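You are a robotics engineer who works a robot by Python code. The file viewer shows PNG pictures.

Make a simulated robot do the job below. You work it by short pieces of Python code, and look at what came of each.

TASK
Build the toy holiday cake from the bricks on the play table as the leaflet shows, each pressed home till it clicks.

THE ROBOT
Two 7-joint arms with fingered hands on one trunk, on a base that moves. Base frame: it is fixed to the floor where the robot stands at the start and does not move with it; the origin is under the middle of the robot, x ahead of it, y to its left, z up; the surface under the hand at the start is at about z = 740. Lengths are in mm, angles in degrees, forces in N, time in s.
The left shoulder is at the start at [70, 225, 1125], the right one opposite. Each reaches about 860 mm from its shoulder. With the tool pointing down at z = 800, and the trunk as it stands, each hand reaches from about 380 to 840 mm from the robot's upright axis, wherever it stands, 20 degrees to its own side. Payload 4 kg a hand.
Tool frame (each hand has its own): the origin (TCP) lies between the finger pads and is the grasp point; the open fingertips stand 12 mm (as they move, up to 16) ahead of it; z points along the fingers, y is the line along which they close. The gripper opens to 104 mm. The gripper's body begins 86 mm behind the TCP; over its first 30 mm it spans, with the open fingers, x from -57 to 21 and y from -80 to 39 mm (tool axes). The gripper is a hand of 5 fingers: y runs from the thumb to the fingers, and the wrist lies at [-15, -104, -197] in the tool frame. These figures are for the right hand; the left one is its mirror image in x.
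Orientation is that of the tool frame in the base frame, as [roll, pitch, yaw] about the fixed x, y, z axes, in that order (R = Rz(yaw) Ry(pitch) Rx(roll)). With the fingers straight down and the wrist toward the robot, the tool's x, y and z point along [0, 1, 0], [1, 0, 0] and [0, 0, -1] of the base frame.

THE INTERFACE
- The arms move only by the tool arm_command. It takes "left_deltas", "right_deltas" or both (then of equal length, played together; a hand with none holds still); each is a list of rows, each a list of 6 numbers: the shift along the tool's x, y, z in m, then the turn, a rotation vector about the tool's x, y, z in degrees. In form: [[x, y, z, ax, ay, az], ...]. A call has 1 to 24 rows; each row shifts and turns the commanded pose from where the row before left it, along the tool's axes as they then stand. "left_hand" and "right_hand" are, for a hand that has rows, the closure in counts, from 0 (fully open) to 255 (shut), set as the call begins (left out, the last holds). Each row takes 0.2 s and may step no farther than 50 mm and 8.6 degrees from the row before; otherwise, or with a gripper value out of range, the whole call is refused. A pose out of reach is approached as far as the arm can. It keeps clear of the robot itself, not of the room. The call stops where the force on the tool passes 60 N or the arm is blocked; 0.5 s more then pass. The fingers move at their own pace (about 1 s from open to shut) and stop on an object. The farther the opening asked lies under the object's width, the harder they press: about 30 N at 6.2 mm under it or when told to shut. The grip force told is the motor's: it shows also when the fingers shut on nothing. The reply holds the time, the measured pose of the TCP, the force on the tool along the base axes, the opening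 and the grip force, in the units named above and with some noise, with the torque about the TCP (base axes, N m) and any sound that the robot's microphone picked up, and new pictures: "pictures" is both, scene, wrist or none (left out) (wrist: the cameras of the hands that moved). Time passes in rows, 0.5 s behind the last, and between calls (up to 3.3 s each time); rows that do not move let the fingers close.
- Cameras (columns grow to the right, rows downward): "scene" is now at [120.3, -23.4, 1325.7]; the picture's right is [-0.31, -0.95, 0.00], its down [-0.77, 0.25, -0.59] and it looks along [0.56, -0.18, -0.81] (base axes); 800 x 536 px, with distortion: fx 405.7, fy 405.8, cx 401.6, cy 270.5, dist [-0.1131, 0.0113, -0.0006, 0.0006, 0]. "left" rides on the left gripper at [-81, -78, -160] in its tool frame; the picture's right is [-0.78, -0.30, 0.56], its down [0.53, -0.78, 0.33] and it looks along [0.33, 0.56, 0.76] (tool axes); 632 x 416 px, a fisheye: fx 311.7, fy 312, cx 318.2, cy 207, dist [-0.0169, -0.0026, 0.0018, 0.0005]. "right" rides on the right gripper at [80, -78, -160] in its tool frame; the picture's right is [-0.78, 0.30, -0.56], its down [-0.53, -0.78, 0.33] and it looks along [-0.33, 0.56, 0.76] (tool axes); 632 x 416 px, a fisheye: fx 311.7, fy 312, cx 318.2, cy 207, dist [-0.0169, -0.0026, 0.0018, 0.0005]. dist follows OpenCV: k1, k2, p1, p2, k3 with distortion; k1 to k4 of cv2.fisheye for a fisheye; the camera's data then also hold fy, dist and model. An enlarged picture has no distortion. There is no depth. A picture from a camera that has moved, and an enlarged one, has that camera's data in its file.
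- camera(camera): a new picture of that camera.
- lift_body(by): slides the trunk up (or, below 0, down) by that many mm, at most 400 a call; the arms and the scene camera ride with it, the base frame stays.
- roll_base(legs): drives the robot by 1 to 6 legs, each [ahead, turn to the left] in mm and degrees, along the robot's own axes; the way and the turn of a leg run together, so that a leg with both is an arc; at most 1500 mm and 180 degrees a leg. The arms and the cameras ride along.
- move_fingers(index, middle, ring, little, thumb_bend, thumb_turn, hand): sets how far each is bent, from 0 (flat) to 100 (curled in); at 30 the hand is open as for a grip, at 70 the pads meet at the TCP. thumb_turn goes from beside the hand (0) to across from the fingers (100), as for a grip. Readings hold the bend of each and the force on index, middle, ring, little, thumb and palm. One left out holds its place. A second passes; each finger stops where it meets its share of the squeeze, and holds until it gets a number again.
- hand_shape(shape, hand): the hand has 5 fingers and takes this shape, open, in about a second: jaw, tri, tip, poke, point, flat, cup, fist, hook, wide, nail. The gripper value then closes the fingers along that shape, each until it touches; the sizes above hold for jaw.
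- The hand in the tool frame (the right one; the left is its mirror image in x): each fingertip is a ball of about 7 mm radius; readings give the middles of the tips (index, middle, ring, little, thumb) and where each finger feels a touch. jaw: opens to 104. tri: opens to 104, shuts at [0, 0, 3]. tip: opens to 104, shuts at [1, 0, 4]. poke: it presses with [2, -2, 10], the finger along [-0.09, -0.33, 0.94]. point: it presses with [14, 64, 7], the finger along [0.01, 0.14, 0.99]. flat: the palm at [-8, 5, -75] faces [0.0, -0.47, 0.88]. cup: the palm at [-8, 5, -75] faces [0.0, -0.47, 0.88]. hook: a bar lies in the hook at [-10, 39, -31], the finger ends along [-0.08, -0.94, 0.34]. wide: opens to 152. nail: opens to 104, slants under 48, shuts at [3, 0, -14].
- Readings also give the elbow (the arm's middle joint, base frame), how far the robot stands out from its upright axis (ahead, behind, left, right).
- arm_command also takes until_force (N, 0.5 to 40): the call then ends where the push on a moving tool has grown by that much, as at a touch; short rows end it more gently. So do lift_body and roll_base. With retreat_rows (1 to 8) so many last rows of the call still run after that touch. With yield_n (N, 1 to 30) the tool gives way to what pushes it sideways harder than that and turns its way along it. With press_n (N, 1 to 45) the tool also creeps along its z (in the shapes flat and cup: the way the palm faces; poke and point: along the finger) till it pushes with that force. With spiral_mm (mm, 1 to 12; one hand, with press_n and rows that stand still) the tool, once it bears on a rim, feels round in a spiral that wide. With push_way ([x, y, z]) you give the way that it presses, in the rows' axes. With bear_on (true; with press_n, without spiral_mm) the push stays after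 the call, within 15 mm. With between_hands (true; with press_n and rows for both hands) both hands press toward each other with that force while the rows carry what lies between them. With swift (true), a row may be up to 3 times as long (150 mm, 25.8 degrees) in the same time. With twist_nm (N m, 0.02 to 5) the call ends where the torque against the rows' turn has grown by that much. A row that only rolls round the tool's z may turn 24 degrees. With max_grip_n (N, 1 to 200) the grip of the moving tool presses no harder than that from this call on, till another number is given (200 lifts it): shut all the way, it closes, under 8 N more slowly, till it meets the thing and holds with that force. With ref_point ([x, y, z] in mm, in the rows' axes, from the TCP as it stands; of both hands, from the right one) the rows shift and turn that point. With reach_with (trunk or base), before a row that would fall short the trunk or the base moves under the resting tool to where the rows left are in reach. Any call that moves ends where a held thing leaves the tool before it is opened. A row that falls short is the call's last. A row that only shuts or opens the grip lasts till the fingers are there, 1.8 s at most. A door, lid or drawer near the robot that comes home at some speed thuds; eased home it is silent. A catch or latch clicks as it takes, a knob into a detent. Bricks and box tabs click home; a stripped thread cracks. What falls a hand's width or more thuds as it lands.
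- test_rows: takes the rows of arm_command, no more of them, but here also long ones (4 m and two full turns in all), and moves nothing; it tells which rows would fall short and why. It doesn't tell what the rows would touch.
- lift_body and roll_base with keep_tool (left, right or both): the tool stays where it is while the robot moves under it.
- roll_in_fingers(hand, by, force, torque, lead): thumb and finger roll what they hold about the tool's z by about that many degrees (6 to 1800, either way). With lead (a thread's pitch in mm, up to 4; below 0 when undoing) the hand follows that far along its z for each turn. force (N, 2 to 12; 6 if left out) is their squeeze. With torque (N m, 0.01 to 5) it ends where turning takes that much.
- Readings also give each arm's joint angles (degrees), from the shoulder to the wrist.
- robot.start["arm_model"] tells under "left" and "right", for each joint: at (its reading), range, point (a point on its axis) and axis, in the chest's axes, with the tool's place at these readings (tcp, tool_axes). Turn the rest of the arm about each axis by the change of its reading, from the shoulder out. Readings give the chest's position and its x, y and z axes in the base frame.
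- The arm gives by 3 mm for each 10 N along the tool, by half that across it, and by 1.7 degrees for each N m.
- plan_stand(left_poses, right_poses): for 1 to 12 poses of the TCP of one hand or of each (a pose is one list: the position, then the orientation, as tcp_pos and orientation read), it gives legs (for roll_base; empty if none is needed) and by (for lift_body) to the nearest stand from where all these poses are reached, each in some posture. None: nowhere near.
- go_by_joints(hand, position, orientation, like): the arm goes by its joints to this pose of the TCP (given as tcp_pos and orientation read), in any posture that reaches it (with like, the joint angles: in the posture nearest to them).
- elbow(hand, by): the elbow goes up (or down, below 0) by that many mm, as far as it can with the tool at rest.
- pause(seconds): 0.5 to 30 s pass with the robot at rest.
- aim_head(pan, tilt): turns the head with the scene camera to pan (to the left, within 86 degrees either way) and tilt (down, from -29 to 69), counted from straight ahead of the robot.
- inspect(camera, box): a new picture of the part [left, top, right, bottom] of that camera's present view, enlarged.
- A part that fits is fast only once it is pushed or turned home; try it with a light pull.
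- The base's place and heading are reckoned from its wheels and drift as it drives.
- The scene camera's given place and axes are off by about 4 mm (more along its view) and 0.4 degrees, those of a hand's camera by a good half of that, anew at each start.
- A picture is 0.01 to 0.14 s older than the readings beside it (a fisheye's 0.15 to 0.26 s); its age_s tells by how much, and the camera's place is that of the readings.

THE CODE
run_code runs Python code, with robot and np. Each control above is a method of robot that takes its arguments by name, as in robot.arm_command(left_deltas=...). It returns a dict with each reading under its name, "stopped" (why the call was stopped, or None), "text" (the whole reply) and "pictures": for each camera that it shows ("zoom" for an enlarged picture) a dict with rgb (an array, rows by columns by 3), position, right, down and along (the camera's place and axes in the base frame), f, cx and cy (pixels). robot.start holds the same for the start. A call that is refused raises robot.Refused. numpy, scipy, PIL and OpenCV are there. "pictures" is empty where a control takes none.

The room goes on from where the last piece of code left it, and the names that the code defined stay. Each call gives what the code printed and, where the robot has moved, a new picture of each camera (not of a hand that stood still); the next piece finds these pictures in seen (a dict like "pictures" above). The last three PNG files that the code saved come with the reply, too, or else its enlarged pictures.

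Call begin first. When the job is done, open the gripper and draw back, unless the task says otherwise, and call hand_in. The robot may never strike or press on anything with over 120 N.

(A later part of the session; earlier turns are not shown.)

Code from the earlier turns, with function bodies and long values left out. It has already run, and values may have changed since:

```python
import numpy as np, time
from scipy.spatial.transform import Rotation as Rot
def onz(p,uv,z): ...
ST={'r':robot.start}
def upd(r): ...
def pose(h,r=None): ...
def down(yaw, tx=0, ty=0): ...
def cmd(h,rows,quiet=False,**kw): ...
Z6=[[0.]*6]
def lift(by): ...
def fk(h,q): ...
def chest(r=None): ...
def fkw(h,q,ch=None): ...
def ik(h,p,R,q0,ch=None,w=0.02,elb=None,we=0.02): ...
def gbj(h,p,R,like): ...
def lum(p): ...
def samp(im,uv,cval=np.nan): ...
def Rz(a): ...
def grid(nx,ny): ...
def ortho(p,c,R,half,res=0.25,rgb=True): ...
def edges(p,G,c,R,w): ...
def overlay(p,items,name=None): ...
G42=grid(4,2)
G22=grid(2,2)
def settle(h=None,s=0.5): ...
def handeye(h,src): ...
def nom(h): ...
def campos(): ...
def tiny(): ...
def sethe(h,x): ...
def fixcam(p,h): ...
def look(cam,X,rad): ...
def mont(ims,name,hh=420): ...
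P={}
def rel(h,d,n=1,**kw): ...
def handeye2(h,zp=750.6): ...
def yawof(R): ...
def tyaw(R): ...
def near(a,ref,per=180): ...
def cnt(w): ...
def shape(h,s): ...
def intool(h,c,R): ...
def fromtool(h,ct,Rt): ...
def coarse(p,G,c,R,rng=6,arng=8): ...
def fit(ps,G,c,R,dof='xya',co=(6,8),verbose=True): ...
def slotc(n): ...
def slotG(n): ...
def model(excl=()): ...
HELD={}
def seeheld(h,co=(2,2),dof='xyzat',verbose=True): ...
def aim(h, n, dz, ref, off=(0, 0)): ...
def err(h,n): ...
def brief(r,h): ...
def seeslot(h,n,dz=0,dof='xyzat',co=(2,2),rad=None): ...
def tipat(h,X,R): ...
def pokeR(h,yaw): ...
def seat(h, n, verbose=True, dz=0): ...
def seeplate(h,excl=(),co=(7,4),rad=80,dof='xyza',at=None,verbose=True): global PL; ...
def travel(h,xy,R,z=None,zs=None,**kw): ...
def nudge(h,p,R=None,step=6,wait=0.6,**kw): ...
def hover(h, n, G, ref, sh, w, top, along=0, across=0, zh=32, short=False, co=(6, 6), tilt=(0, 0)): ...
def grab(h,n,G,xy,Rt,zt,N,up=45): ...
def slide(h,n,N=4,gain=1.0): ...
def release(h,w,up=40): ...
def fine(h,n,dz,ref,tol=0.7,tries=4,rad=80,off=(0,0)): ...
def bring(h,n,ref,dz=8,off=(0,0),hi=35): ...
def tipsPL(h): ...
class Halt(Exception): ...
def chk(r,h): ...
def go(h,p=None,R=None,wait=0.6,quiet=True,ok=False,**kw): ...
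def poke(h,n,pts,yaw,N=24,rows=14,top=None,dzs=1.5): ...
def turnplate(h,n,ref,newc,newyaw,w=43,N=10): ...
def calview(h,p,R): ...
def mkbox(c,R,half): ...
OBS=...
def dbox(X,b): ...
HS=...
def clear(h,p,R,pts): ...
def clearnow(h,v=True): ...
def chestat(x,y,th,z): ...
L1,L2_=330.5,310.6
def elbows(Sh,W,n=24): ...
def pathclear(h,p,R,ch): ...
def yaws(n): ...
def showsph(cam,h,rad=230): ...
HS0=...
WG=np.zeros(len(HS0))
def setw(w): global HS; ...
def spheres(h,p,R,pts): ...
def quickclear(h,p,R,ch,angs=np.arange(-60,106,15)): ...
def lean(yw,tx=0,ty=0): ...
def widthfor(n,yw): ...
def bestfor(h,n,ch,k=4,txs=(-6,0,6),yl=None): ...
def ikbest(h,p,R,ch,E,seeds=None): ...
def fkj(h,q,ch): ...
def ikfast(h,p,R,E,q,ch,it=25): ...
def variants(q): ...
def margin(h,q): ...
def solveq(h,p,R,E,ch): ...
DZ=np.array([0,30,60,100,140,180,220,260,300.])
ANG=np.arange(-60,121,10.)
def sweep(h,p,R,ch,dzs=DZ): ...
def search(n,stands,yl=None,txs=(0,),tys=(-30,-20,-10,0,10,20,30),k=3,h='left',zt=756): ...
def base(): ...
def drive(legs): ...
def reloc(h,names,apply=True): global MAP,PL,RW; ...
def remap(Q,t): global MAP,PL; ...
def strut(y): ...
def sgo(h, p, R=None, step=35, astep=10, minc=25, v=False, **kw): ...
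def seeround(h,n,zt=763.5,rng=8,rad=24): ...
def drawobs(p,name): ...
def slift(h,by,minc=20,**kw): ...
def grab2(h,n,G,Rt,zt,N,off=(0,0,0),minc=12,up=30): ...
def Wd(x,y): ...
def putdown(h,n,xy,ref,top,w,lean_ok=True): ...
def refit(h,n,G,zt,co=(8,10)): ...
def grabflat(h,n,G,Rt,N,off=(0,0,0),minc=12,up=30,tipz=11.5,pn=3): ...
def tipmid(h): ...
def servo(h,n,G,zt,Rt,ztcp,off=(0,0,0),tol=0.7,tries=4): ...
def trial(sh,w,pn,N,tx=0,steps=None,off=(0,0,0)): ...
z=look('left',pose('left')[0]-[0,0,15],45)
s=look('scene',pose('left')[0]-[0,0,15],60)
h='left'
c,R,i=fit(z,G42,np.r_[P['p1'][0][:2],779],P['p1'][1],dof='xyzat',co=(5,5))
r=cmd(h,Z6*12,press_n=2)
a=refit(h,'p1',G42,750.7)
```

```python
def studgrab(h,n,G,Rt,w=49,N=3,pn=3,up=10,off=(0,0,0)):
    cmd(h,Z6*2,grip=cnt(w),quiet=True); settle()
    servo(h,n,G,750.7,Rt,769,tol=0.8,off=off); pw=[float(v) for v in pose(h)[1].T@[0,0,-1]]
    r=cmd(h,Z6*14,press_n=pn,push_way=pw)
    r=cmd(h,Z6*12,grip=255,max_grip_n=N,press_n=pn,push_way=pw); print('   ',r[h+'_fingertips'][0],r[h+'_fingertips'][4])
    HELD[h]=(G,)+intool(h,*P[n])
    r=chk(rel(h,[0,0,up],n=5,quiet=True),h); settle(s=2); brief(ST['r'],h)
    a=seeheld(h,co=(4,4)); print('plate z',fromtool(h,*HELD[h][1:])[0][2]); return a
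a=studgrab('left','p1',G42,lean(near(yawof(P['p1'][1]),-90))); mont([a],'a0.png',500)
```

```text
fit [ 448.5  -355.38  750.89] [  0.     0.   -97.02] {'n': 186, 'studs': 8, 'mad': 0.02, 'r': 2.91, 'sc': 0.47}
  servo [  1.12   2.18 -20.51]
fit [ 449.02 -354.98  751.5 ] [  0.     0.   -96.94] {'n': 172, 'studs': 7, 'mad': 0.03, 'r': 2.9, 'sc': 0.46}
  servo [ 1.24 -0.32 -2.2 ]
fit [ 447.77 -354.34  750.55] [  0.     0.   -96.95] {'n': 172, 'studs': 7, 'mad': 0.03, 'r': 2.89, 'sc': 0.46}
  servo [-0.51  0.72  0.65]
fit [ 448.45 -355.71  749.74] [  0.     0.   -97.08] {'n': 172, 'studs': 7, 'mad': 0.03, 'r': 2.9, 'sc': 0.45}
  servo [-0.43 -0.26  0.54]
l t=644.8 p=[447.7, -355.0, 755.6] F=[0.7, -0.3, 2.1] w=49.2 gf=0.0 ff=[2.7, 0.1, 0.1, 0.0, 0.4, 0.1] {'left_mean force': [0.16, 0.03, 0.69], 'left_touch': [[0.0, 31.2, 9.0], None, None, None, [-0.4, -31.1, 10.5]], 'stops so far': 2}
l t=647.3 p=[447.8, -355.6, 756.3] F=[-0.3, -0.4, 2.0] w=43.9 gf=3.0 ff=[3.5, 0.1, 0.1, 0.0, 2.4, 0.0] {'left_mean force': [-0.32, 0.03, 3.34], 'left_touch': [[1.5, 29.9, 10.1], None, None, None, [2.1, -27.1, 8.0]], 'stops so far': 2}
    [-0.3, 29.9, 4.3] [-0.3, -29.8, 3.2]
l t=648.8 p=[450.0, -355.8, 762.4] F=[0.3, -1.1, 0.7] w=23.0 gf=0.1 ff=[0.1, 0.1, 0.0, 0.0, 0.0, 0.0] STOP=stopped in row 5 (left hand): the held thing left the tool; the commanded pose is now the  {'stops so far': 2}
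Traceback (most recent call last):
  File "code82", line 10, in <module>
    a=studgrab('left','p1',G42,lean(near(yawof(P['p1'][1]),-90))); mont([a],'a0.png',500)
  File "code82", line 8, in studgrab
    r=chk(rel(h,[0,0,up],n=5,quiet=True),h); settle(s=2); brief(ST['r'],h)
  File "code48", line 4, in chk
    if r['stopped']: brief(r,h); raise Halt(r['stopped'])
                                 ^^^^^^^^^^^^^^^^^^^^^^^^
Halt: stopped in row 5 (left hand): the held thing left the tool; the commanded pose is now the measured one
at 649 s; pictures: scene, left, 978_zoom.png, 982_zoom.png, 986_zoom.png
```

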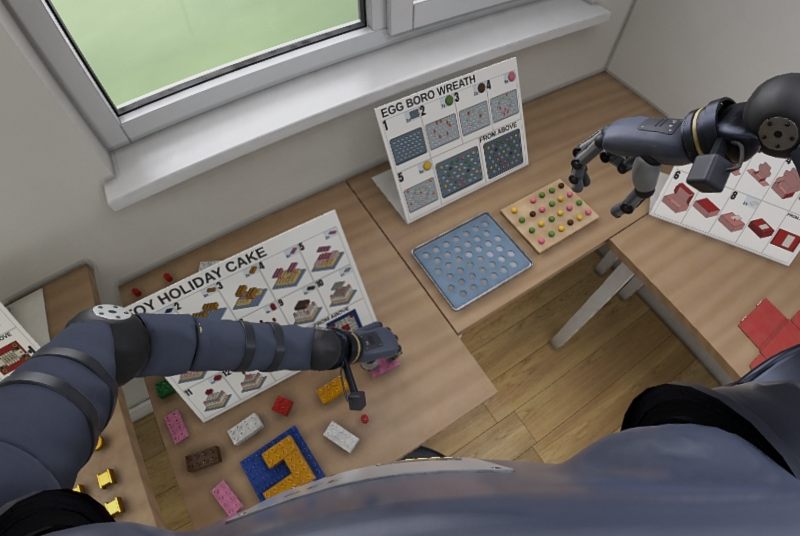

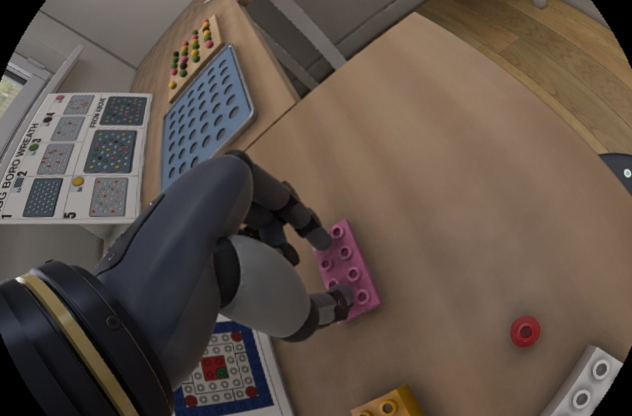

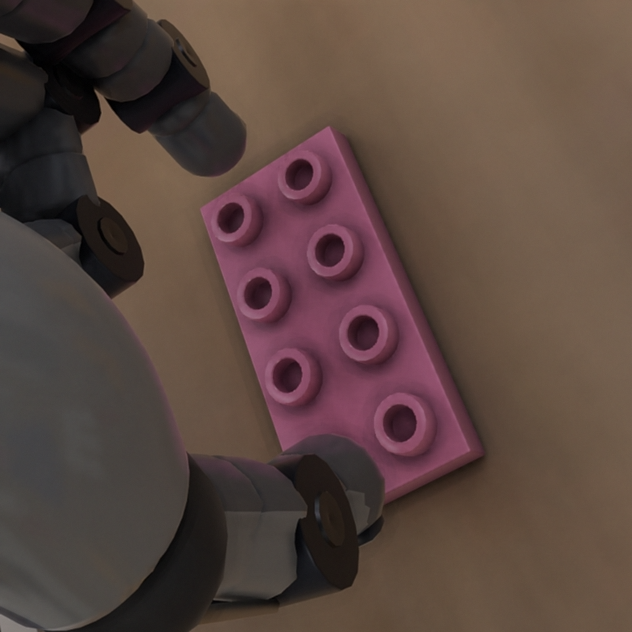

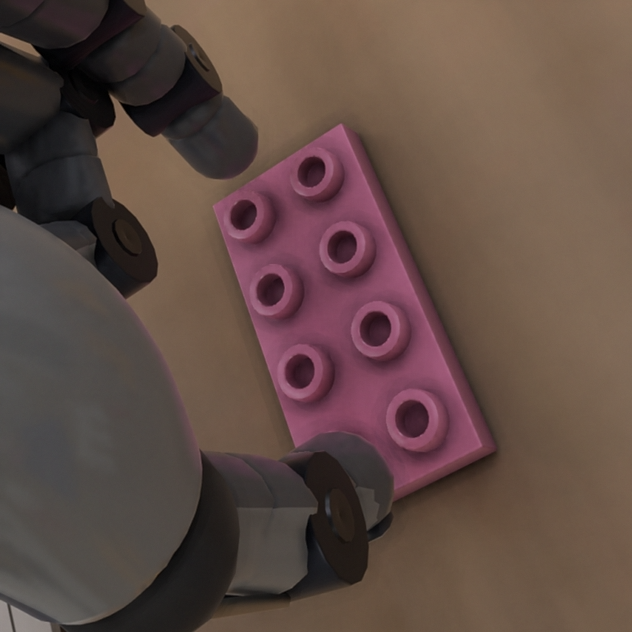

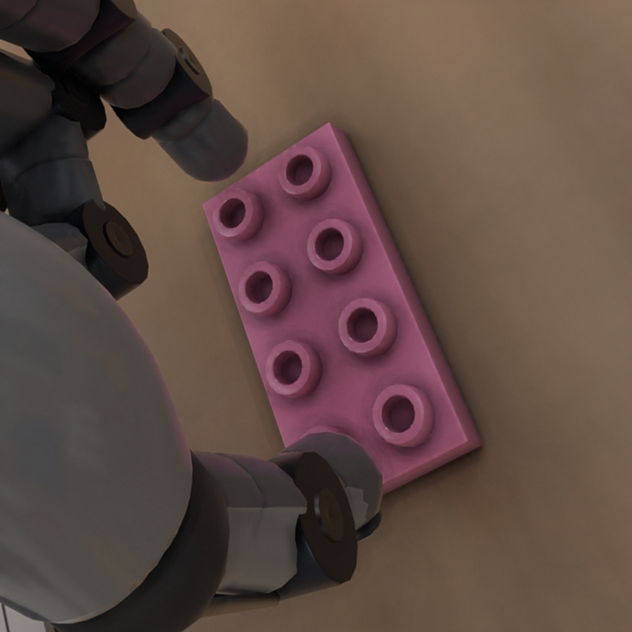

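```python
HELD.pop('left',None); rel('left',[0,0,25],n=3,quiet=True); settle()
try:
    a=studgrab('left','p1',G42,lean(near(yawof(P['p1'][1]),-90)),w=55,N=4,pn=3); mont([a],'a0.png',500)
except Halt as e: print(e); tiny()
```

```text
fit [ 447.12 -354.88  750.39] [  0.     0.   -97.63] {'n': 185, 'studs': 8, 'mad': 0.02, 'r': 2.9, 'sc': 0.49}
  servo [  0.17  -0.64 -18.61]
fit [ 448.06 -354.66  750.86] [  0.     0.   -97.63] {'n': 172, 'studs': 7, 'mad': 0.03, 'r': 2.9, 'sc': 0.46}
  servo [-0.59  0.58 -0.54]
fit [ 448.28 -355.15  752.1 ] [  0.    0.  -97.6] {'n': 172, 'studs': 7, 'mad': 0.03, 'r': 2.89, 'sc': 0.46}
  servo [ 0.43 -0.01  0.2 ]
l t=659.6 p=[447.5, -356.1, 754.2] F=[-1.9, 0.4, 1.8] w=55.1 gf=0.0 ff=[1.6, 0.0, 0.0, 0.1, 0.8, 0.0] {'left_mean force': [-0.1, -0.15, 0.39], 'left_touch': [[0.1, 31.6, 8.3], None, None, None, [-0.1, -31.2, 7.2]], 'stops so far': 2}
l t=662.4 p=[447.3, -355.5, 756.1] F=[-0.1, -1.1, 3.1] w=44.5 gf=4.0 ff=[4.8, 0.0, 0.0, 0.0, 3.3, 0.1] {'left_mean force': [-0.44, -0.36, 3.9], 'left_touch': [[2.9, 31.2, 11.4], None, None, None, [1.1, -29.8, 8.7]], 'stops so far': 2}
    [0.5, 29.3, 4.1] [-0.1, -30.0, 2.9]
l t=665.7 p=[447.5, -354.5, 765.9] F=[1.0, -0.3, -0.2] w=43.5 gf=4.1 ff=[2.9, 0.0, 0.1, 0.0, 2.8, 0.0] {'left_mean force': [0.04, -0.06, -0.04], 'left_touch': [[4.5, 30.6, 11.4], None, None, None, [3.1, -30.2, 9.5]], 'stops so far': 2}
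held in tool [ 0.29 -0.98  6.32] rpy [  4.07   0.3  -97.18] (7, 0.03)
plate z 759.5726757610901
at 666 s; pictures: scene, left, a0.png
```

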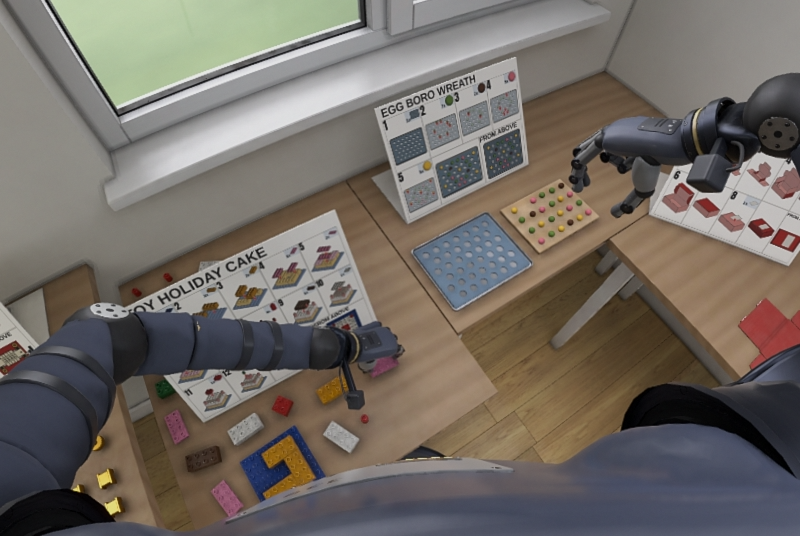

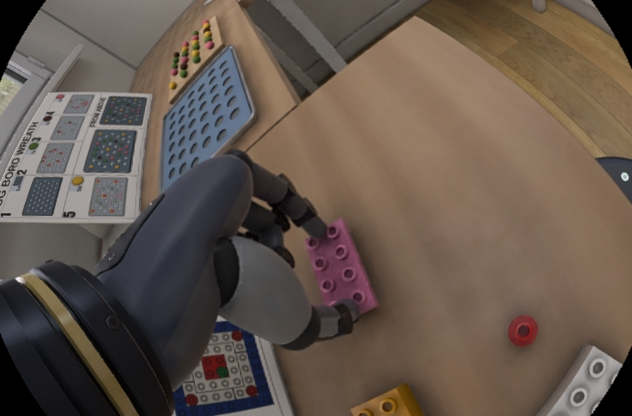

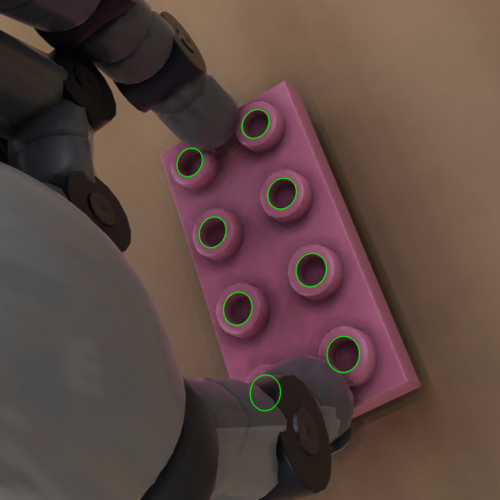

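```python
for d in ([-30,0,0],[30,0,0],[0,-30,0],[0,30,0],[0,0,15],[0,0,-10]): r=chk(rel(h,d,n=1,quiet=True),h)
chk(cmd(h,[[0,0,0,0,7,0]]*2+[[0,0,0,0,-7,0]]*2+[[0,0,0,0,0,8]]*2+[[0,0,0,0,0,-8]]*2,quiet=True),h)
brief(r,h); settle(s=25); brief(ST['r'],h); seeheld(h)
r=cmd(h,Z6,max_grip_n=7); settle(s=5); brief(ST['r'],h); a=seeheld(h); tiny()
```

```text
l t=671.0 p=[449.4, -354.4, 770.5] F=[0.6, -0.6, -0.1] w=27.6 gf=0.0 ff=[0.0, 0.1, 0.0, 0.1, 0.0, 0.0] STOP=stopped in row 3 (left hand): the held thing left the tool; the commanded pose is now the  {'stops so far': 2}
Traceback (most recent call last):
  File "code84", line 3, in <module>
    chk(cmd(h,[[0,0,0,0,7,0]]*2+[[0,0,0,0,-7,0]]*2+[[0,0,0,0,0,8]]*2+[[0,0,0,0,0,-8]]*2,quiet=True),h)
    ~~~^^^^^^^^^^^^^^^^^^^^^^^^^^^^^^^^^^^^^^^^^^^^^^^^^^^^^^^^^^^^^^^^^^^^^^^^^^^^^^^^^^^^^^^^^^^^^^^
  File "code48", line 4, in chk
    if r['stopped']: brief(r,h); raise Halt(r['stopped'])
                                 ^^^^^^^^^^^^^^^^^^^^^^^^
Halt: stopped in row 3 (left hand): the held thing left the tool; the commanded pose is now the measured one
at 671 s; pictures: scene, left
```

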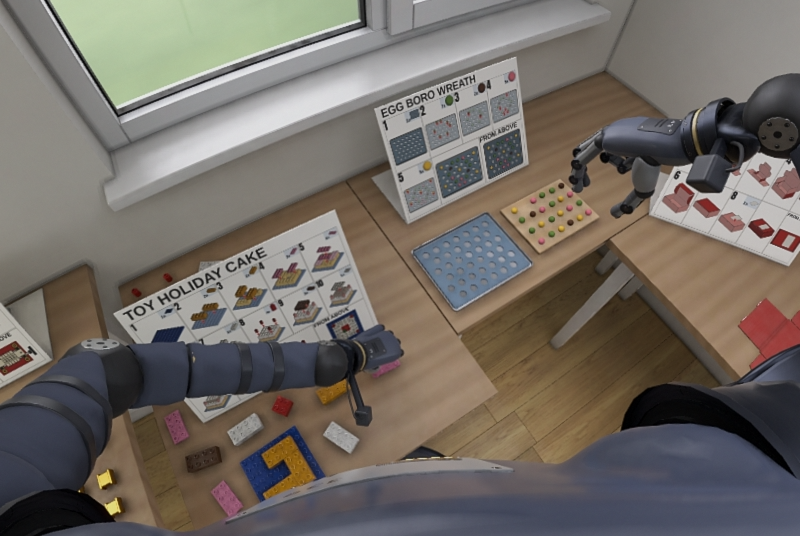

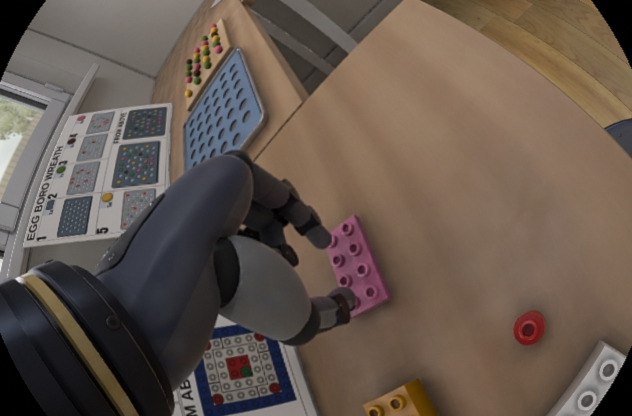

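```python
HELD.pop('left',None); pm,Rm=pose(h); go(h,pm+[0,0,25],down(-97)); shape(h,'tri'); settle()
refit(h,'p1',G42,750.7,co=(12,15))
def studgrab(h,n,G,Rt,w=47,N=3,pn=2,up=10,off=(0,0,0),pn2=0):
    cmd(h,Z6*2,grip=cnt(w),quiet=True); settle()
    for k in range(4):
        a=refit(h,n,G,750.7,co=(3,3)); c,R=P[n]; t=np.array(ST['r'][h+'_fingertips']); m=((t[0]+t[1])/2+t[4])/2*[1,1,0]
        p=np.r_[c[:2]+(Rt@(np.array(off)-m))[:2],769+c[2]-750.7]; d=p-pose(h)[0]
        if np.hypot(d[0],d[1])<0.8 and abs(d[2])<2.5: break
        if k<3: go(h,p,Rt,step=8,until_force=4)
    print('off',d); pw=[float(v) for v in pose(h)[1].T@[0,0,-1]]
    r=cmd(h,Z6*14,press_n=pn,push_way=pw)
    r=cmd(h,Z6*12,grip=255,max_grip_n=N,press_n=pn,push_way=pw); print('   ',r[h+'_fingertips'][:2],r[h+'_fingertips'][4])
    if pn2: r=cmd(h,Z6*8,press_n=pn2,push_way=pw)
    HELD[h]=(G,)+intool(h,*P[n])
    r=chk(rel(h,[0,0,up+pn2*.4],n=10,quiet=True),h); settle(s=2); brief(ST['r'],h)
    a=seeheld(h,co=(4,4)); print('plate z',fromtool(h,*HELD[h][1:])[0][2]); return a
try:
    a=studgrab('left','p1',G42,lean(near(yawof(P['p1'][1]),-90))); mont([a],'a0.png',400)
except Halt as e: print(e); tiny()
```

```text
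fit [ 448.85 -357.37  749.85] [  0.     0.   -98.37] {'n': 196, 'studs': 8, 'mad': 0.02, 'r': 2.9, 'sc': 0.5}
fit [ 448.78 -357.48  749.75] [  0.     0.   -98.38] {'n': 192, 'studs': 8, 'mad': 0.02, 'r': 2.9, 'sc': 0.5}
fit [ 448.36 -357.9   750.36] [  0.     0.   -98.26] {'n': 172, 'studs': 7, 'mad': 0.03, 'r': 2.9, 'sc': 0.46}
fit [ 448.25 -357.36  750.64] [  0.     0.   -98.34] {'n': 172, 'studs': 7, 'mad': 0.03, 'r': 2.9, 'sc': 0.46}
off [ 0.06  0.16 -0.26]
l t=683.7 p=[447.8, -358.1, 759.9] F=[-0.5, -0.4, 1.1] w=46.0 gf=0.2 ff=[0.6, 1.4, 0.0, 0.0, 0.0, 0.0] {'left_mean force': [-0.01, -0.1, 0.1], 'left_touch': [[-9.6, 27.1, 8.5], [9.7, 27.3, 9.6], None, None, None], 'stops so far': 2}
l t=686.6 p=[448.2, -359.3, 760.4] F=[0.3, 0.7, 1.0] w=38.6 gf=2.8 ff=[0.0, 3.9, 0.0, 0.0, 4.2, 0.0] {'left_mean force': [0.07, 0.12, 2.49], 'left_touch': [None, [8.3, 24.8, 11.4], None, None, [1.6, -31.1, 10.9]], 'stops so far': 2}
    [[-9.0, 27.8, 3.6], [8.2, 26.2, 5.2]] [0.1, -28.3, 3.3]
l t=690.9 p=[446.7, -355.9, 769.6] F=[0.1, 0.3, -0.3] w=38.4 gf=3.1 ff=[0.0, 3.3, 0.0, 0.0, 3.9, 0.1] {'left_mean force': [-0.03, -0.05, -0.16], 'left_touch': [None, [8.0, 25.1, 11.8], None, None, [2.8, -31.2, 11.4]], 'stops so far': 2}
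held in tool [ 0.63 -4.75 10.29] rpy [  0.49   1.44 -99.34] (7, 0.03)
plate z 759.2923654769744
at 691 s; pictures: scene, left, a0.png
```

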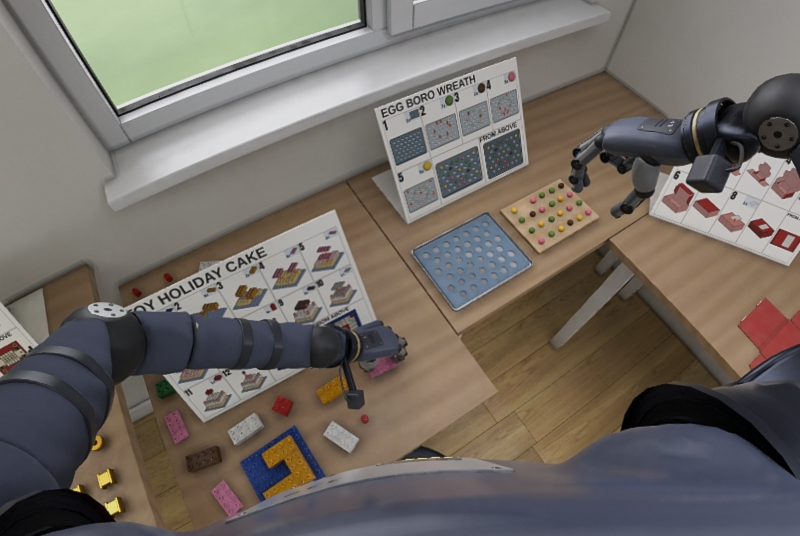

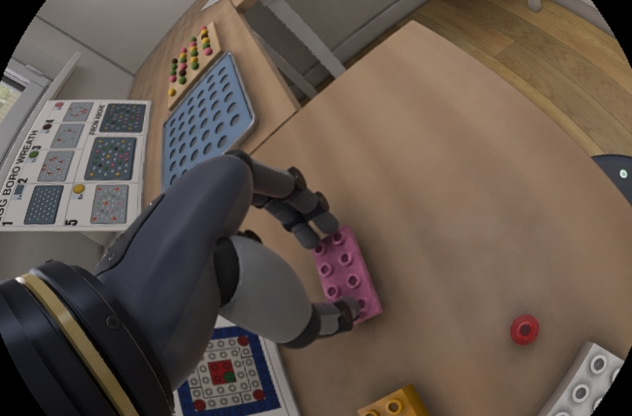

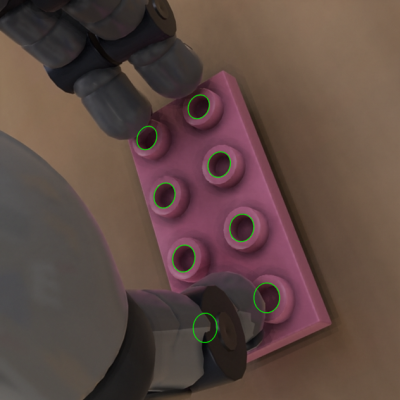

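```python
try:
    for d in ([-30,0,0],[30,0,0],[0,-30,0],[0,30,0],[0,0,15],[0,0,-10]): r=chk(rel(h,d,n=1,quiet=True),h)
    chk(cmd(h,[[0,0,0,0,7,0]]*2+[[0,0,0,0,-7,0]]*2+[[0,0,0,0,0,8]]*2+[[0,0,0,0,0,-8]]*2,quiet=True),h)
    chk(upd(robot.lift_body(by=20)),h); chk(upd(robot.lift_body(by=-20)),h)
    settle(s=20); brief(ST['r'],h); seeheld(h)
    pm,Rm=pose(h); go(h,np.r_[Wd(466,-350),769],down(-90),step=8)
    r=cmd(h,Z6*14,press_n=2); c,R=fromtool(h,*HELD[h][1:]); P['p1']=(c,Rz(yawof(R))); cmd(h,Z6*2,grip=cnt(50),quiet=True); HELD.pop(h)
    rel(h,[0,0,40],n=4,quiet=True); settle(); refit(h,'p1',G42,750.7)
except Halt as e: print(e)
tiny()
```

```text
l t=697.7 p=[447.9, -358.6, 776.0] F=[-0.3, -0.3, -0.2] w=24.9 gf=0.1 ff=[0.1, 0.0, 0.0, 0.0, 0.0, 0.1] STOP=stopped in row 8 (left hand): the held thing left the tool; the commanded pose is now the  {'stops so far': 2}
stopped in row 8 (left hand): the held thing left the tool; the commanded pose is now the measured one
at 698 s; pictures: scene, left, t.png
```

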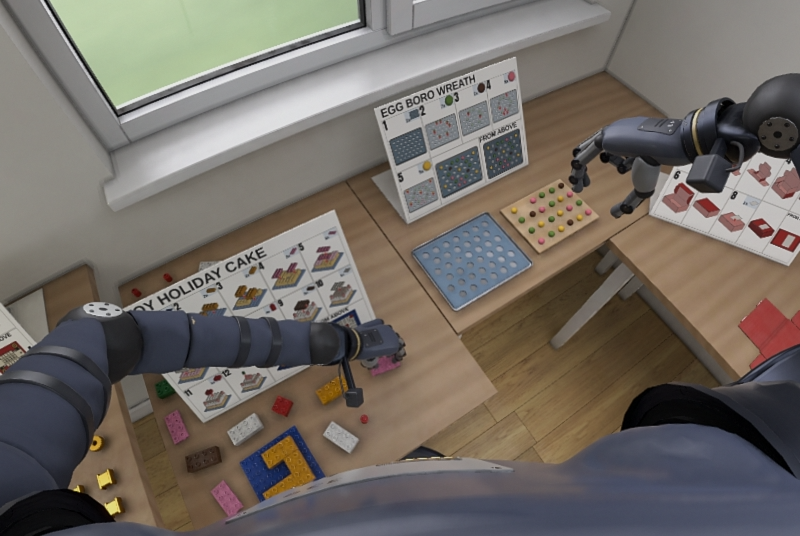

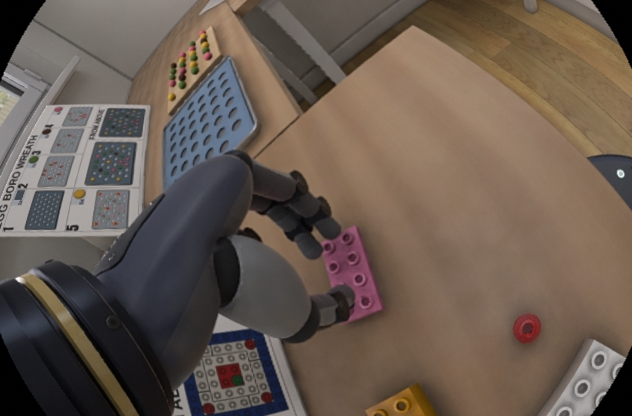

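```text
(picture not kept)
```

```python
HELD.pop('left',None); rel(h,[0,0,40],n=4,quiet=True); cmd(h,Z6*2,grip=cnt(44),quiet=True,max_grip_n=20); settle(); refit(h,'p1',G42,750.7,co=(10,15)); setw(44)
c,R=P['red']; Rt=down(near(yawof(R),-60,90))
sgo(h,[c[0]-30,c[1]-60,850],Rt,step=80,astep=20); sgo(h,[c[0],c[1],800],Rt,step=80,minc=15)
refit(h,'red',G22,763.5,co=(5,4)); Rt=down(near(yawof(P['red'][1]),-60,90))
a=grab2(h,'red',G22,Rt,756,10,up=45,minc=5)
b=putdown(h,'red',Wd(470,-460),-92,763.5,44); mont([a,b],'a0.png',300)
```

```text
fit [ 449.07 -358.75  750.1 ] [   0.      0.   -103.88] {'n': 196, 'studs': 8, 'mad': 0.02, 'r': 2.91, 'sc': 0.5}
least 76 clear [('board', 92, 0), ('stR', 128, 3), ('stL', 136, 16)] q [19.1, 48.2, -83.3, 111.2, -10.0, -44.6, 64.8] elbow [457.5, 178.2, 1186.5]
least 47 clear [('board', 47, 0), ('stL', 76, 8), ('stR', 163, 3)] q [15.1, 52.7, -81.0, 101.0, -17.2, -30.3, 71.6] elbow [450.5, 197.0, 1196.0]
fit [ 494.91 -134.94  764.3 ] [ 0.    0.   33.93] {'n': 98, 'studs': 4, 'mad': 0.03, 'r': 2.95, 'sc': 0.5}
least 32 clear [('board', 32, 0), ('stL', 87, 8), ('ltable', 147, 22)] q [12.7, 48.9, -79.1, 93.7, -20.9, -26.4, 73.0] elbow [437.8, 187.5, 1179.0]
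l t=713.9 p=[495.3, -134.3, 755.8] F=[-0.2, -0.4, 0.6] w=27.8 gf=9.5 ff=[4.4, 4.2, 0.1, 0.0, 8.6, 0.0] {'left_mean force': [0.08, -0.11, -0.12], 'left_touch': [[-9.7, 14.4, 4.2], [7.1, 15.3, 3.7], None, None, [0.4, -16.6, 2.1]], 'stops so far': 2}
clear [('board', 24, 0), ('stL', 89, 8), ('ltable', 139, 23)] q [11.9, 46.7, -78.1, 89.8, -22.4, -24.4, 73.6] elbow [430.0, 180.3, 1170.5]
l t=716.7 p=[496.8, -136.4, 801.1] F=[0.2, -0.3, -0.4] w=27.9 gf=9.7 ff=[4.6, 4.0, 0.0, 0.0, 8.5, 0.0] {'left_mean force': [-0.17, 0.09, -0.02], 'left_touch': [[-9.7, 13.5, 3.5], [8.5, 15.1, 4.6], None, None, [-0.2, -16.7, 3.1]], 'stops so far': 2}
held in tool [ 1.07 -1.91 -7.94] rpy [-0.42 -0.08 32.32] (4, 0.02)
least 51 clear [('board', 100, 1), ('stR', 121, 17), ('egg', 224, 8)] q [56.2, 4.4, -111.5, 69.9, 42.0, -24.6, 29.7] elbow [530.4, -109.0, 1213.1]
least 74 clear [('board', 74, 1), ('stR', 95, 19), ('egg', 223, 8)] q [52.1, -1.1, -116.7, 55.4, 49.1, -15.1, 23.0] elbow [502.7, -131.5, 1191.7]
held in tool [ 1.41 -1.73 -7.96] rpy [ 0.56 -0.16 -3.64] (4, 0.01)
l t=730.1 p=[462.4, -468.7, 756.0] F=[0.6, 0.4, 0.6] w=26.5 gf=10.0 ff=[4.6, 4.3, 0.0, 0.0, 9.1, 0.0] STOP=stopped in row 11 (left hand): the force on the tool changed by as much as was asked; the  {'left_touch': [[-8.2, 13.8, 4.0], [9.1, 14.6, 3.9], None, None, [0.8, -16.7, 2.4]], 'stops so far': 2}
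put at [ 463.91 -467.    763.95]
fit [ 463.56 -466.65  763.5 ] [ 0.    0.   -4.36] {'n': 99, 'studs': 4, 'mad': 0.0, 'r': 2.92, 'sc': 0.5}
at 734 s; pictures: scene, left, a0.png
```

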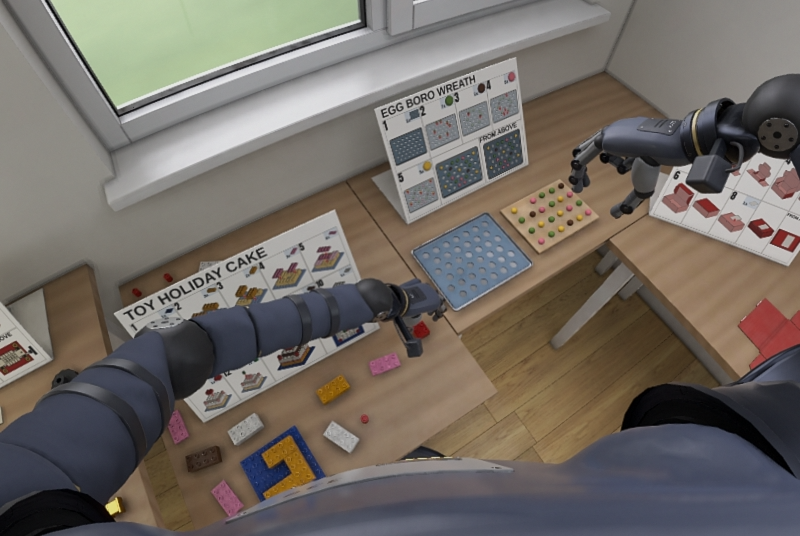

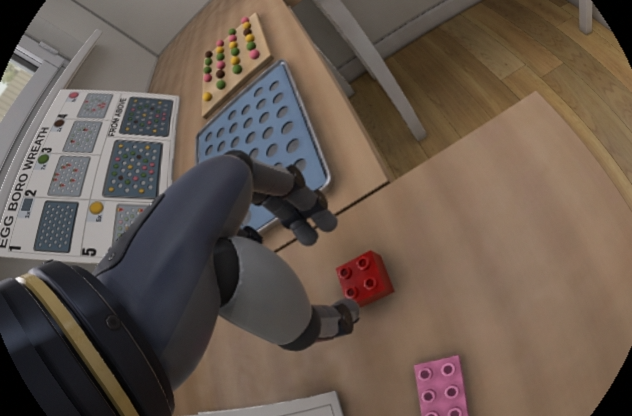

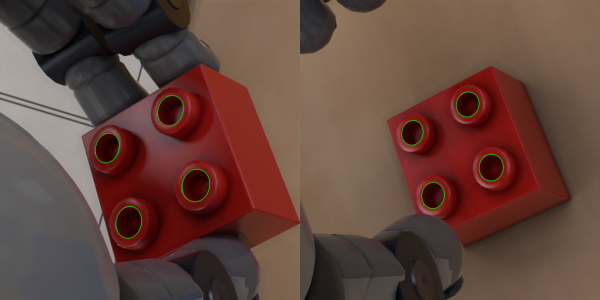

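```python
def search2(p,w,yl,txs,tys,stands,k=5,h='left',dzs=None,pen=0.12):
    C=[]; setw(w)
    for st in stands:
        ch=chestat(*st)
        for yw in yl:
            for ty in tys:
                for tx in txs:
                    R=lean(yw,tx,ty); o=sweep(h,p,R,ch,DZ if dzs is None else np.array(dzs,float))
                    if o is None: continue
                    for i,a in enumerate(ANG):
                        C.append((min(o[0],o[2][i]-5)+0.1*o[2][i]-pen*abs(ty)-pen*abs(tx),st,yw,tx,ty,a,o[0],o[1],o[2][i],o[3][i]))
    C.sort(key=lambda c:-c[0]); out=[]; seenk=set(); tried=0
    for s,st,yw,tx,ty,a,dh,who,da,E in C:
        if (st,yw) in seenk: continue
        if s<0 or tried>600: break
        tried+=1; qs=solveq(h,p,lean(yw,tx,ty),E,chestat(*st))
        if qs:
            seenk.add((st,yw)); out.append((st,yw,tx,ty,qs)); print(f"{st} {yw:.0f}/{tx}/{ty} e{a:.0f} hand {dh:.0f}({who}) arm {da:.0f}",[list(map(int,np.round(q))) for q in qs])
            if len(out)>=k: break
    return out
b=base(); ST0=(123,-172,-25.6,1170)
c,R=P['b2']
for o in (0,16):
    print('b2 pocket',o); search2(c+R@[o,0,7],0,range(-135,136,15),(-20,-10,0,10,20,30,40),(-30,-15,0,15,30,45),[ST0],k=4)
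for n in ('r2','r3','r4'):
    print(n); search2(np.r_[P[n][0][:2],755],28,range(-135,136,15),(-8,0,8),(-30,-20,-10,0,10,20,30,40),[ST0],k=4,dzs=[0,15,30,45,60])
```

```text
b2 pocket 0
(123, -172, -25.6, 1170) -120/30/-15 e50 hand 19(ltab12) arm 28 [[89, 48, -133, 55, 125, -68, -91], [89, 48, -133, 55, -55, 68, 89]]
(123, -172, -25.6, 1170) -45/40/0 e50 hand 18(boar20) arm 36 [[92, 51, -135, 60, 115, -57, -19], [92, 51, -135, 60, -65, 57, 161]]
(123, -172, -25.6, 1170) -75/40/-15 e50 hand 20(ltab12) arm 33 [[85, 46, -130, 46, 126, -69, -50], [85, 46, -130, 46, -54, 69, 130]]
(123, -172, -25.6, 1170) -135/20/-15 e50 hand 17(ltab13) arm 33 [[86, 47, -130, 47, 131, -77, -113], [86, 47, -130, 47, -49, 77, 67]]
b2 pocket 16
(123, -172, -25.6, 1170) -45/40/0 e50 hand 23(ltab12) arm 37 [[89, 49, -133, 54, 117, -59, -23], [89, 49, -133, 54, -63, 59, 157]]
(123, -172, -25.6, 1170) -120/30/-15 e50 hand 19(ltab12) arm 28 [[86, 45, -131, 48, 126, -71, -94], [86, 45, -131, 48, -54, 71, 86]]
(123, -172, -25.6, 1170) -135/30/0 e60 hand 16(ltab13) arm 35 [[89, 58, -124, 69, 112, -60, -107], [89, 58, -124, 69, -68, 60, 73]]
(123, -172, -25.6, 1170) -105/30/0 e60 hand 15(ltab13) arm 40 [[88, 58, -123, 66, 113, -57, -80], [88, 58, -123, 66, -67, 57, 100]]
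r2
(123, -172, -25.6, 1170) -90/0/30 e90 hand 30(ltab20) arm 37 [[57, 48, -72, 39, 128, -41, -113], [57, 48, -72, 39, -52, 41, 67]]
(123, -172, -25.6, 1170) -75/-8/20 e80 hand 25(wall11) arm 39 [[61, 48, -85, 38, 145, -37, -103], [61, 48, -85, 38, -35, 37, 77]]
(123, -172, -25.6, 1170) -60/-8/20 e90 hand 27(wall11) arm 30 [[54, 52, -71, 52, 106, -23, -62], [54, 52, -71, 52, -74, 23, 118]]
(123, -172, -25.6, 1170) -30/-8/0 e80 hand 21(wall8) arm 25 [[62, 52, -86, 51, 98, -20, -13]]
r3
(123, -172, -25.6, 1170) -45/8/30 e90 hand 21(wall11) arm 26 [[56, 52, -72, 54, 56, -34, -16], [56, 52, -72, 54, -124, 34, 164]]
(123, -172, -25.6, 1170) -30/0/20 e90 hand 15(ltab17) arm 35 [[55, 53, -71, 54, 55, -33, 4]]
(123, -172, -25.6, 1170) -60/8/40 e80 hand 15(ltab12) arm 36 [[58, 57, -83, 60, 56, -21, -24], [58, 57, -83, 60, -124, 21, 156]]
(123, -172, -25.6, 1170) -15/0/10 e80 hand 5(ltab16) arm 35 [[64, 53, -87, 50, 65, -33, 21], [64, 53, -87, 50, -115, 33, -159]]
r4
(123, -172, -25.6, 1170) -30/0/20 e80 hand 13(ltab17) arm 27 [[52, 67, -78, 79, 40, -35, 29], [52, 67, -78, 79, -140, 35, -151]]
(123, -172, -25.6, 1170) -45/8/20 e80 hand 6(boar20) arm 40 [[57, 65, -81, 74, 64, -34, -7]]
(123, -172, -25.6, 1170) -15/8/10 e70 hand 5(ltab11) arm 32 [[73, 62, -104, 71, 64, -38, 34], [73, 62, -104, 71, -116, 38, -146]]
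at 734 s; pictures: none, as the robot has not moved
```

```python
def setw(w):
    global HS; HS=HS0.copy()
    if w=='poke':
        HS[0]=[1,5,4,8]; HS[2]=[3,13,-16,9]; HS[3]=[6,27,-42,11]; HS[4]=[8,27,-65,12]; HS[1]=[9,-3,-39,10]; HS[12]=[8,-18,-42,12]; HS[13]=[6,-32,-52,14]; HS[14]=[3,-38,-78,22]
    else: HS[:,1]+=WG*(w-45)/2
def elbowat(h,p,R,ch,a):
    sg=1 if h=='left' else -1
    Sh=ch[0]+ch[1]@[70,225*sg,0]; W=p+R@[15*sg,-104,-197]; d=W-Sh; D=np.linalg.norm(d)
    if D>L1+L2_-15: return None
    u=d/D; aa=(L1**2-L2_**2+D*D)/(2*D); rr=np.sqrt(L1**2-aa*aa); v=np.array([0,0,1.])-u*u[2]; v/=np.linalg.norm(v); w=np.cross(v,u)*sg
    E=Sh+aa*u+rr*(np.cos(np.radians(a))*v+np.sin(np.radians(a))*w); pts=np.zeros((7,3)); pts[1]=Sh; pts[3]=E; pts[5]=W; return pts
def swivel(h):
    p,R=pose(h); E=np.array(ST['r'][h+'_elbow']); A=np.arange(-180,180,2.)
    return A[np.argmin([np.linalg.norm(elbowat(h,p,R,chest(),a)[3]-E) for a in A])]
def minclear(h,p,R,pts):
    o=clear(h,p,R,pts); n=min(o,key=lambda s:o[s][0]); return round(o[n][0],1),n,int(o[n][1])
def entry(h,pg,R,st,a,zlow=815):
    ch=chestat(*st); res=[]
    for dx in range(-80,61,20):
        for dy in range(-100,61,20):
            p=np.array([pg[0]+dx,pg[1]+dy,zlow]); pts=elbowat(h,p,R,ch,a)
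            if pts is None: continue
            m1=min(minclear(h,p+[0,0,dz],R,pts+[0,0,dz]) for dz in range(0,281,28))
            m2=[]
            for t in (.25,.5,.75,1):
                pp=p+(pg+[0,0,28]-p)*t; q=elbowat(h,pp,R,ch,a); m2.append(minclear(h,pp,R,q) if q is not None else (-99,'',0))
            m2=min(m2); res.append((min(m1[0],45)+min(m2[0],30)*2-0.05*np.hypot(dx,dy),dx,dy,m1,m2))
    res.sort(reverse=True); print(res[0]); return np.array([pg[0]+res[0][1],pg[1]+res[0][2],zlow])
c,R=P['b2']
o=search2(c+R@[16,0,7],'poke',range(-135,1,15),(0,10,20,30,40),(-15,0,10,20,30),[ST0],k=6,dzs=[0,20,40],pen=0.25)
```

```text
(123, -172, -25.6, 1170) -45/40/0 e50 hand 25(ltab11) arm 37 [[89, 49, -133, 54, 117, -59, -23], [89, 49, -133, 54, -63, 59, 157]]
(123, -172, -25.6, 1170) -105/30/0 e60 hand 22(ltab13) arm 40 [[88, 58, -123, 66, 113, -57, -80], [88, 58, -123, 66, -67, 57, 100]]
(123, -172, -25.6, 1170) -120/30/0 e60 hand 20(ltab13) arm 37 [[88, 58, -123, 67, 112, -58, -94], [88, 58, -123, 67, -68, 58, 86]]
(123, -172, -25.6, 1170) -135/30/0 e60 hand 19(ltab14) arm 35 [[89, 58, -124, 69, 112, -60, -107], [89, 58, -124, 69, -68, 60, 73]]
(123, -172, -25.6, 1170) -90/30/-15 e50 hand 21(ltab14) arm 42 [[84, 46, -128, 41, 133, -70, -73], [84, 46, -128, 41, -47, 70, 107]]
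(123, -172, -25.6, 1170) -75/20/10 e80 hand 13(ltab14) arm 56 [[60, 70, -82, 76, 92, -51, -51], [60, 70, -82, 76, -88, 51, 129]]
at 734 s; pictures: none, as the robot has not moved
```

```python
h='left'
pm,Rm=pose(h); sgo(h,[480,-300,1000],down(-90),step=90); shape(h,'poke'); setw('poke')
Rd=lean(-100,30,0); c,R=P['b2']; X=c+R@[16,0,-4.4+7]; pg=tipat(h,X,Rd); print(pg)
for a in (50,60,70,80,90): print(a,minclear(h,pg,Rd,elbowat(h,pg,Rd,chestat(*ST0),a)))
pe=entry(h,pg,Rd,ST0,65)
sgo(h,[600,-100,1100],lean(-95,10,0),step=90,astep=15); sgo(h,[pe[0],pe[1],1075],Rd,step=60); print('swivel',swivel(h))
```

```text
least 88 clear [('stR', 125, 0), ('board', 145, 11), ('dough', 229, 29)] q [49.8, 43.0, -86.3, 119.9, 41.7, -48.5, 18.3] elbow [554.6, 102.9, 1240.5]
[801.38  60.33 771.38]
50 (np.float64(21.1), 'ltable', 13)
60 (np.float64(21.1), 'ltable', 13)
70 (np.float64(21.1), 'ltable', 13)
80 (np.float64(21.1), 'ltable', 13)
90 (np.float64(21.1), 'ltable', 13)
(np.float64(76.03772233983162), 60, -20, (np.float64(37.0), 'sill', 8), (np.float64(21.1), 'ltable', 13))
least 120 clear [('board', 120, 0), ('stL', 161, 0), ('stR', 252, 9)] q [64.7, 76.4, -80.1, 120.9, 90.4, -56.2, -29.4] elbow [502.1, 246.7, 1364.3]
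least 67 clear [('wall', 81, 19), ('sill', 95, 10), ('dough', 149, 13)] q [74.6, 51.9, -82.3, 49.6, 92.7, -78.9, -78.2] elbow [583.3, 128.7, 1348.9]
swivel 90.0
at 751 s; pictures: scene, left
```

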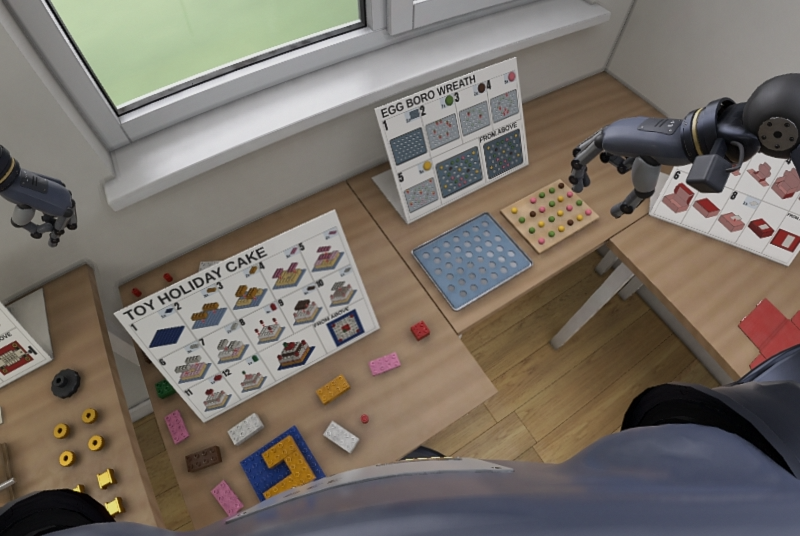

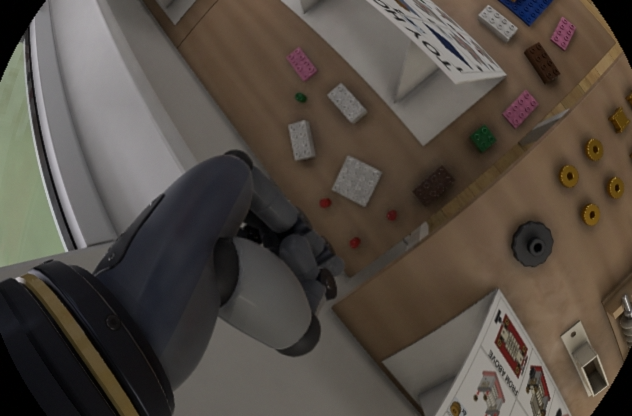

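```python
def ltedge(x):
    c,R,hf=OBS['ltable']; a=c-hf[1]*R[:,1]; return a[1]+(x-a[0])*R[1,0]/R[0,0]
Lf=fixcam(dict(robot.camera(camera='left')['pictures']['left']),'left'); print(Lf['position'])
for X in onz(Lf,[[333,306],[432,234],[520,168],[575,117]],860): print(X,ltedge(X[0]))
slift(h,-240,until_force=8)
sgo(h,[pg[0]+10,pg[1]-10,pg[2]+38],Rd,step=25,minc=15,until_force=5)
a=refit(h,'b2',G42,763.5,co=(4,3)); Lf=fixcam(dict(robot.camera(camera='left')['pictures']['left']),'left'); drawobs(Lf,'a1.png'); mont([a],'a0.png',400)
```

```text
[ 781.03   39.92 1246.8 ]
[993.49  87.45 860.  ] 84.80778047847
[824.97  97.91 860.  ] 96.24785978942442
[685.65 115.19 860.  ] 105.70608767423579
[575.29 125.07 860.  ] 113.19800903260402
sweep least (37, 'sill', 8, -140)
chest z 1167.4 clear [('board', 45, 20), ('ltable', 48, 13), ('sill', 68, 17)] q [74.6, 51.8, -82.7, 49.5, 93.0, -78.5, -78.2] elbow [583.4, 133.9, 1113.9]
least 24 clear [('board', 24, 20), ('ltable', 31, 13), ('lstuff', 70, 13)] q [69.5, 60.8, -82.5, 66.2, 91.9, -74.0, -71.2] elbow [556.7, 175.6, 1106.7]
fit [784.01  59.59 763.93] [ 0.    0.   -2.25] {'n': 196, 'studs': 8, 'mad': 0.01, 'r': 2.91, 'sc': 0.5}
at 772 s; pictures: scene, right, left, a1.png, a0.png
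```

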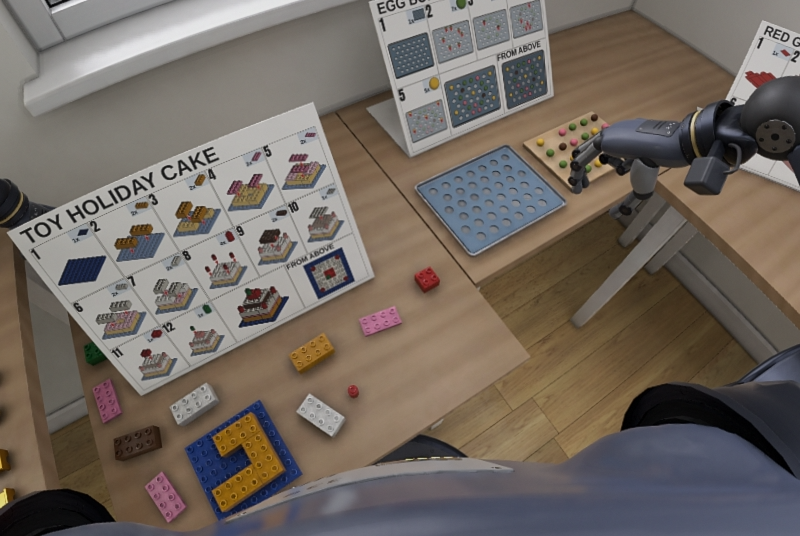

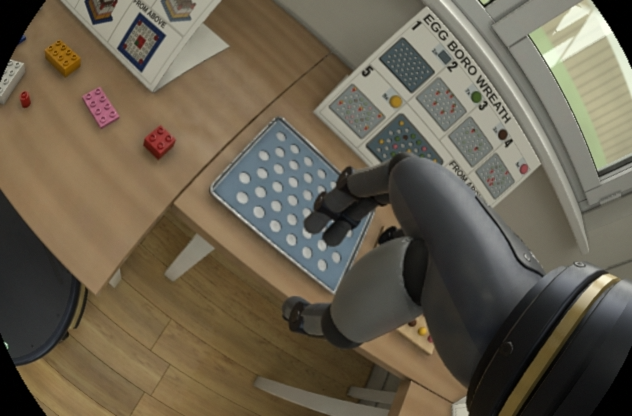

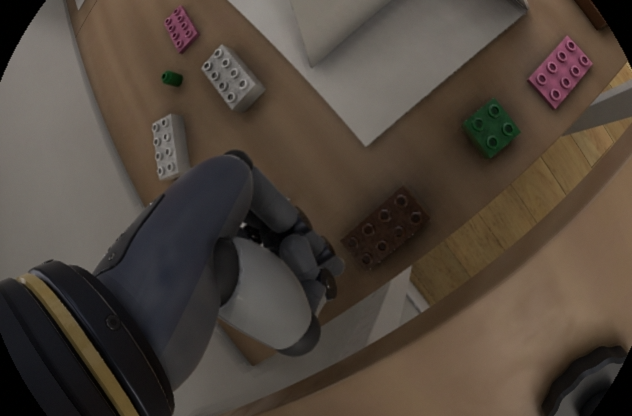

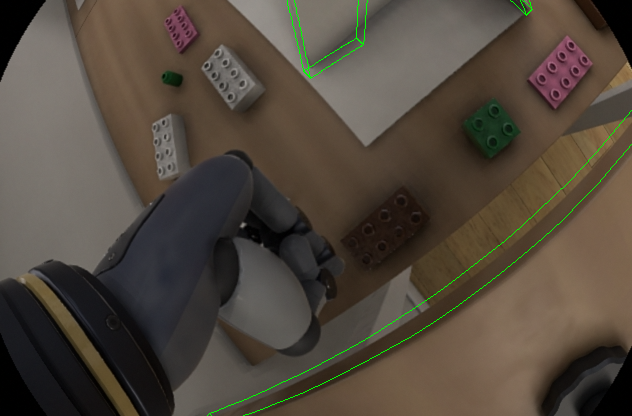

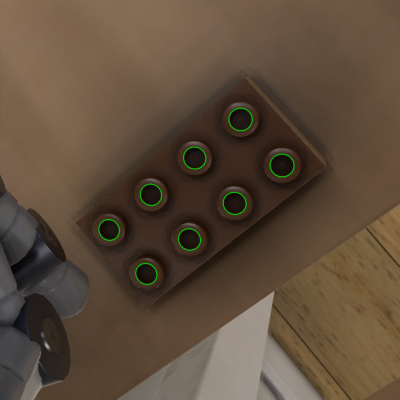

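```python
c,R=P['b2']; X0=c+R@[16,0,-4.4+7]; X1=np.array([800,-42,X0[2]])
def dragpath(h,X0,X1,R0,R1,K=10,pw=1.0):
    rv=Rot.from_matrix(R0.T@R1).as_rotvec(); out=[]
    for k in range(K+1):
        t=k/K; Rk=R0@Rot.from_rotvec(rv*min(1,t*pw)).as_matrix(); out.append((tipat(h,X0+(X1-X0)*t,Rk),Rk))
    return out
for o1,pw in [((-95,5,-12),1),((-95,5,-12),1.5),((-100,10,-20),1.5),((-100,20,-20),2),((-100,15,-15),2)]:
    path=dragpath(h,X0,X1,Rd,lean(*o1),pw=pw); print(o1,pw,[minclear(h,p,R_,elbowat(h,p,R_,chest(),80))[0].item() if elbowat(h,p,R_,chest(),80) is not None else None for p,R_ in path])
```

```text
(-95, 5, -12) 1 [24.9, 29.7, 29.1, 29.0, 29.5, 30.6, 32.1, 34.2, 32.7, 28.5, 23.6]
(-95, 5, -12) 1.5 [24.9, 29.4, 33.8, 38.0, 37.3, 36.4, 35.2, 37.3, 36.7, 30.2, 23.6]
(-100, 10, -20) 1.5 [24.9, 30.9, 35.7, 38.7, 34.1, 24.3, None, None, None, None, None]
(-100, 20, -20) 2 [24.9, 29.8, 32.0, 30.4, 18.4, None, None, None, None, None, None]
(-100, 15, -15) 2 [24.9, 30.9, 35.4, 39.0, 35.0, 25.8, 19.6, 13.5, 7.5, 1.8, -3.6]
at 772 s; pictures: none, as the robot has not moved
```

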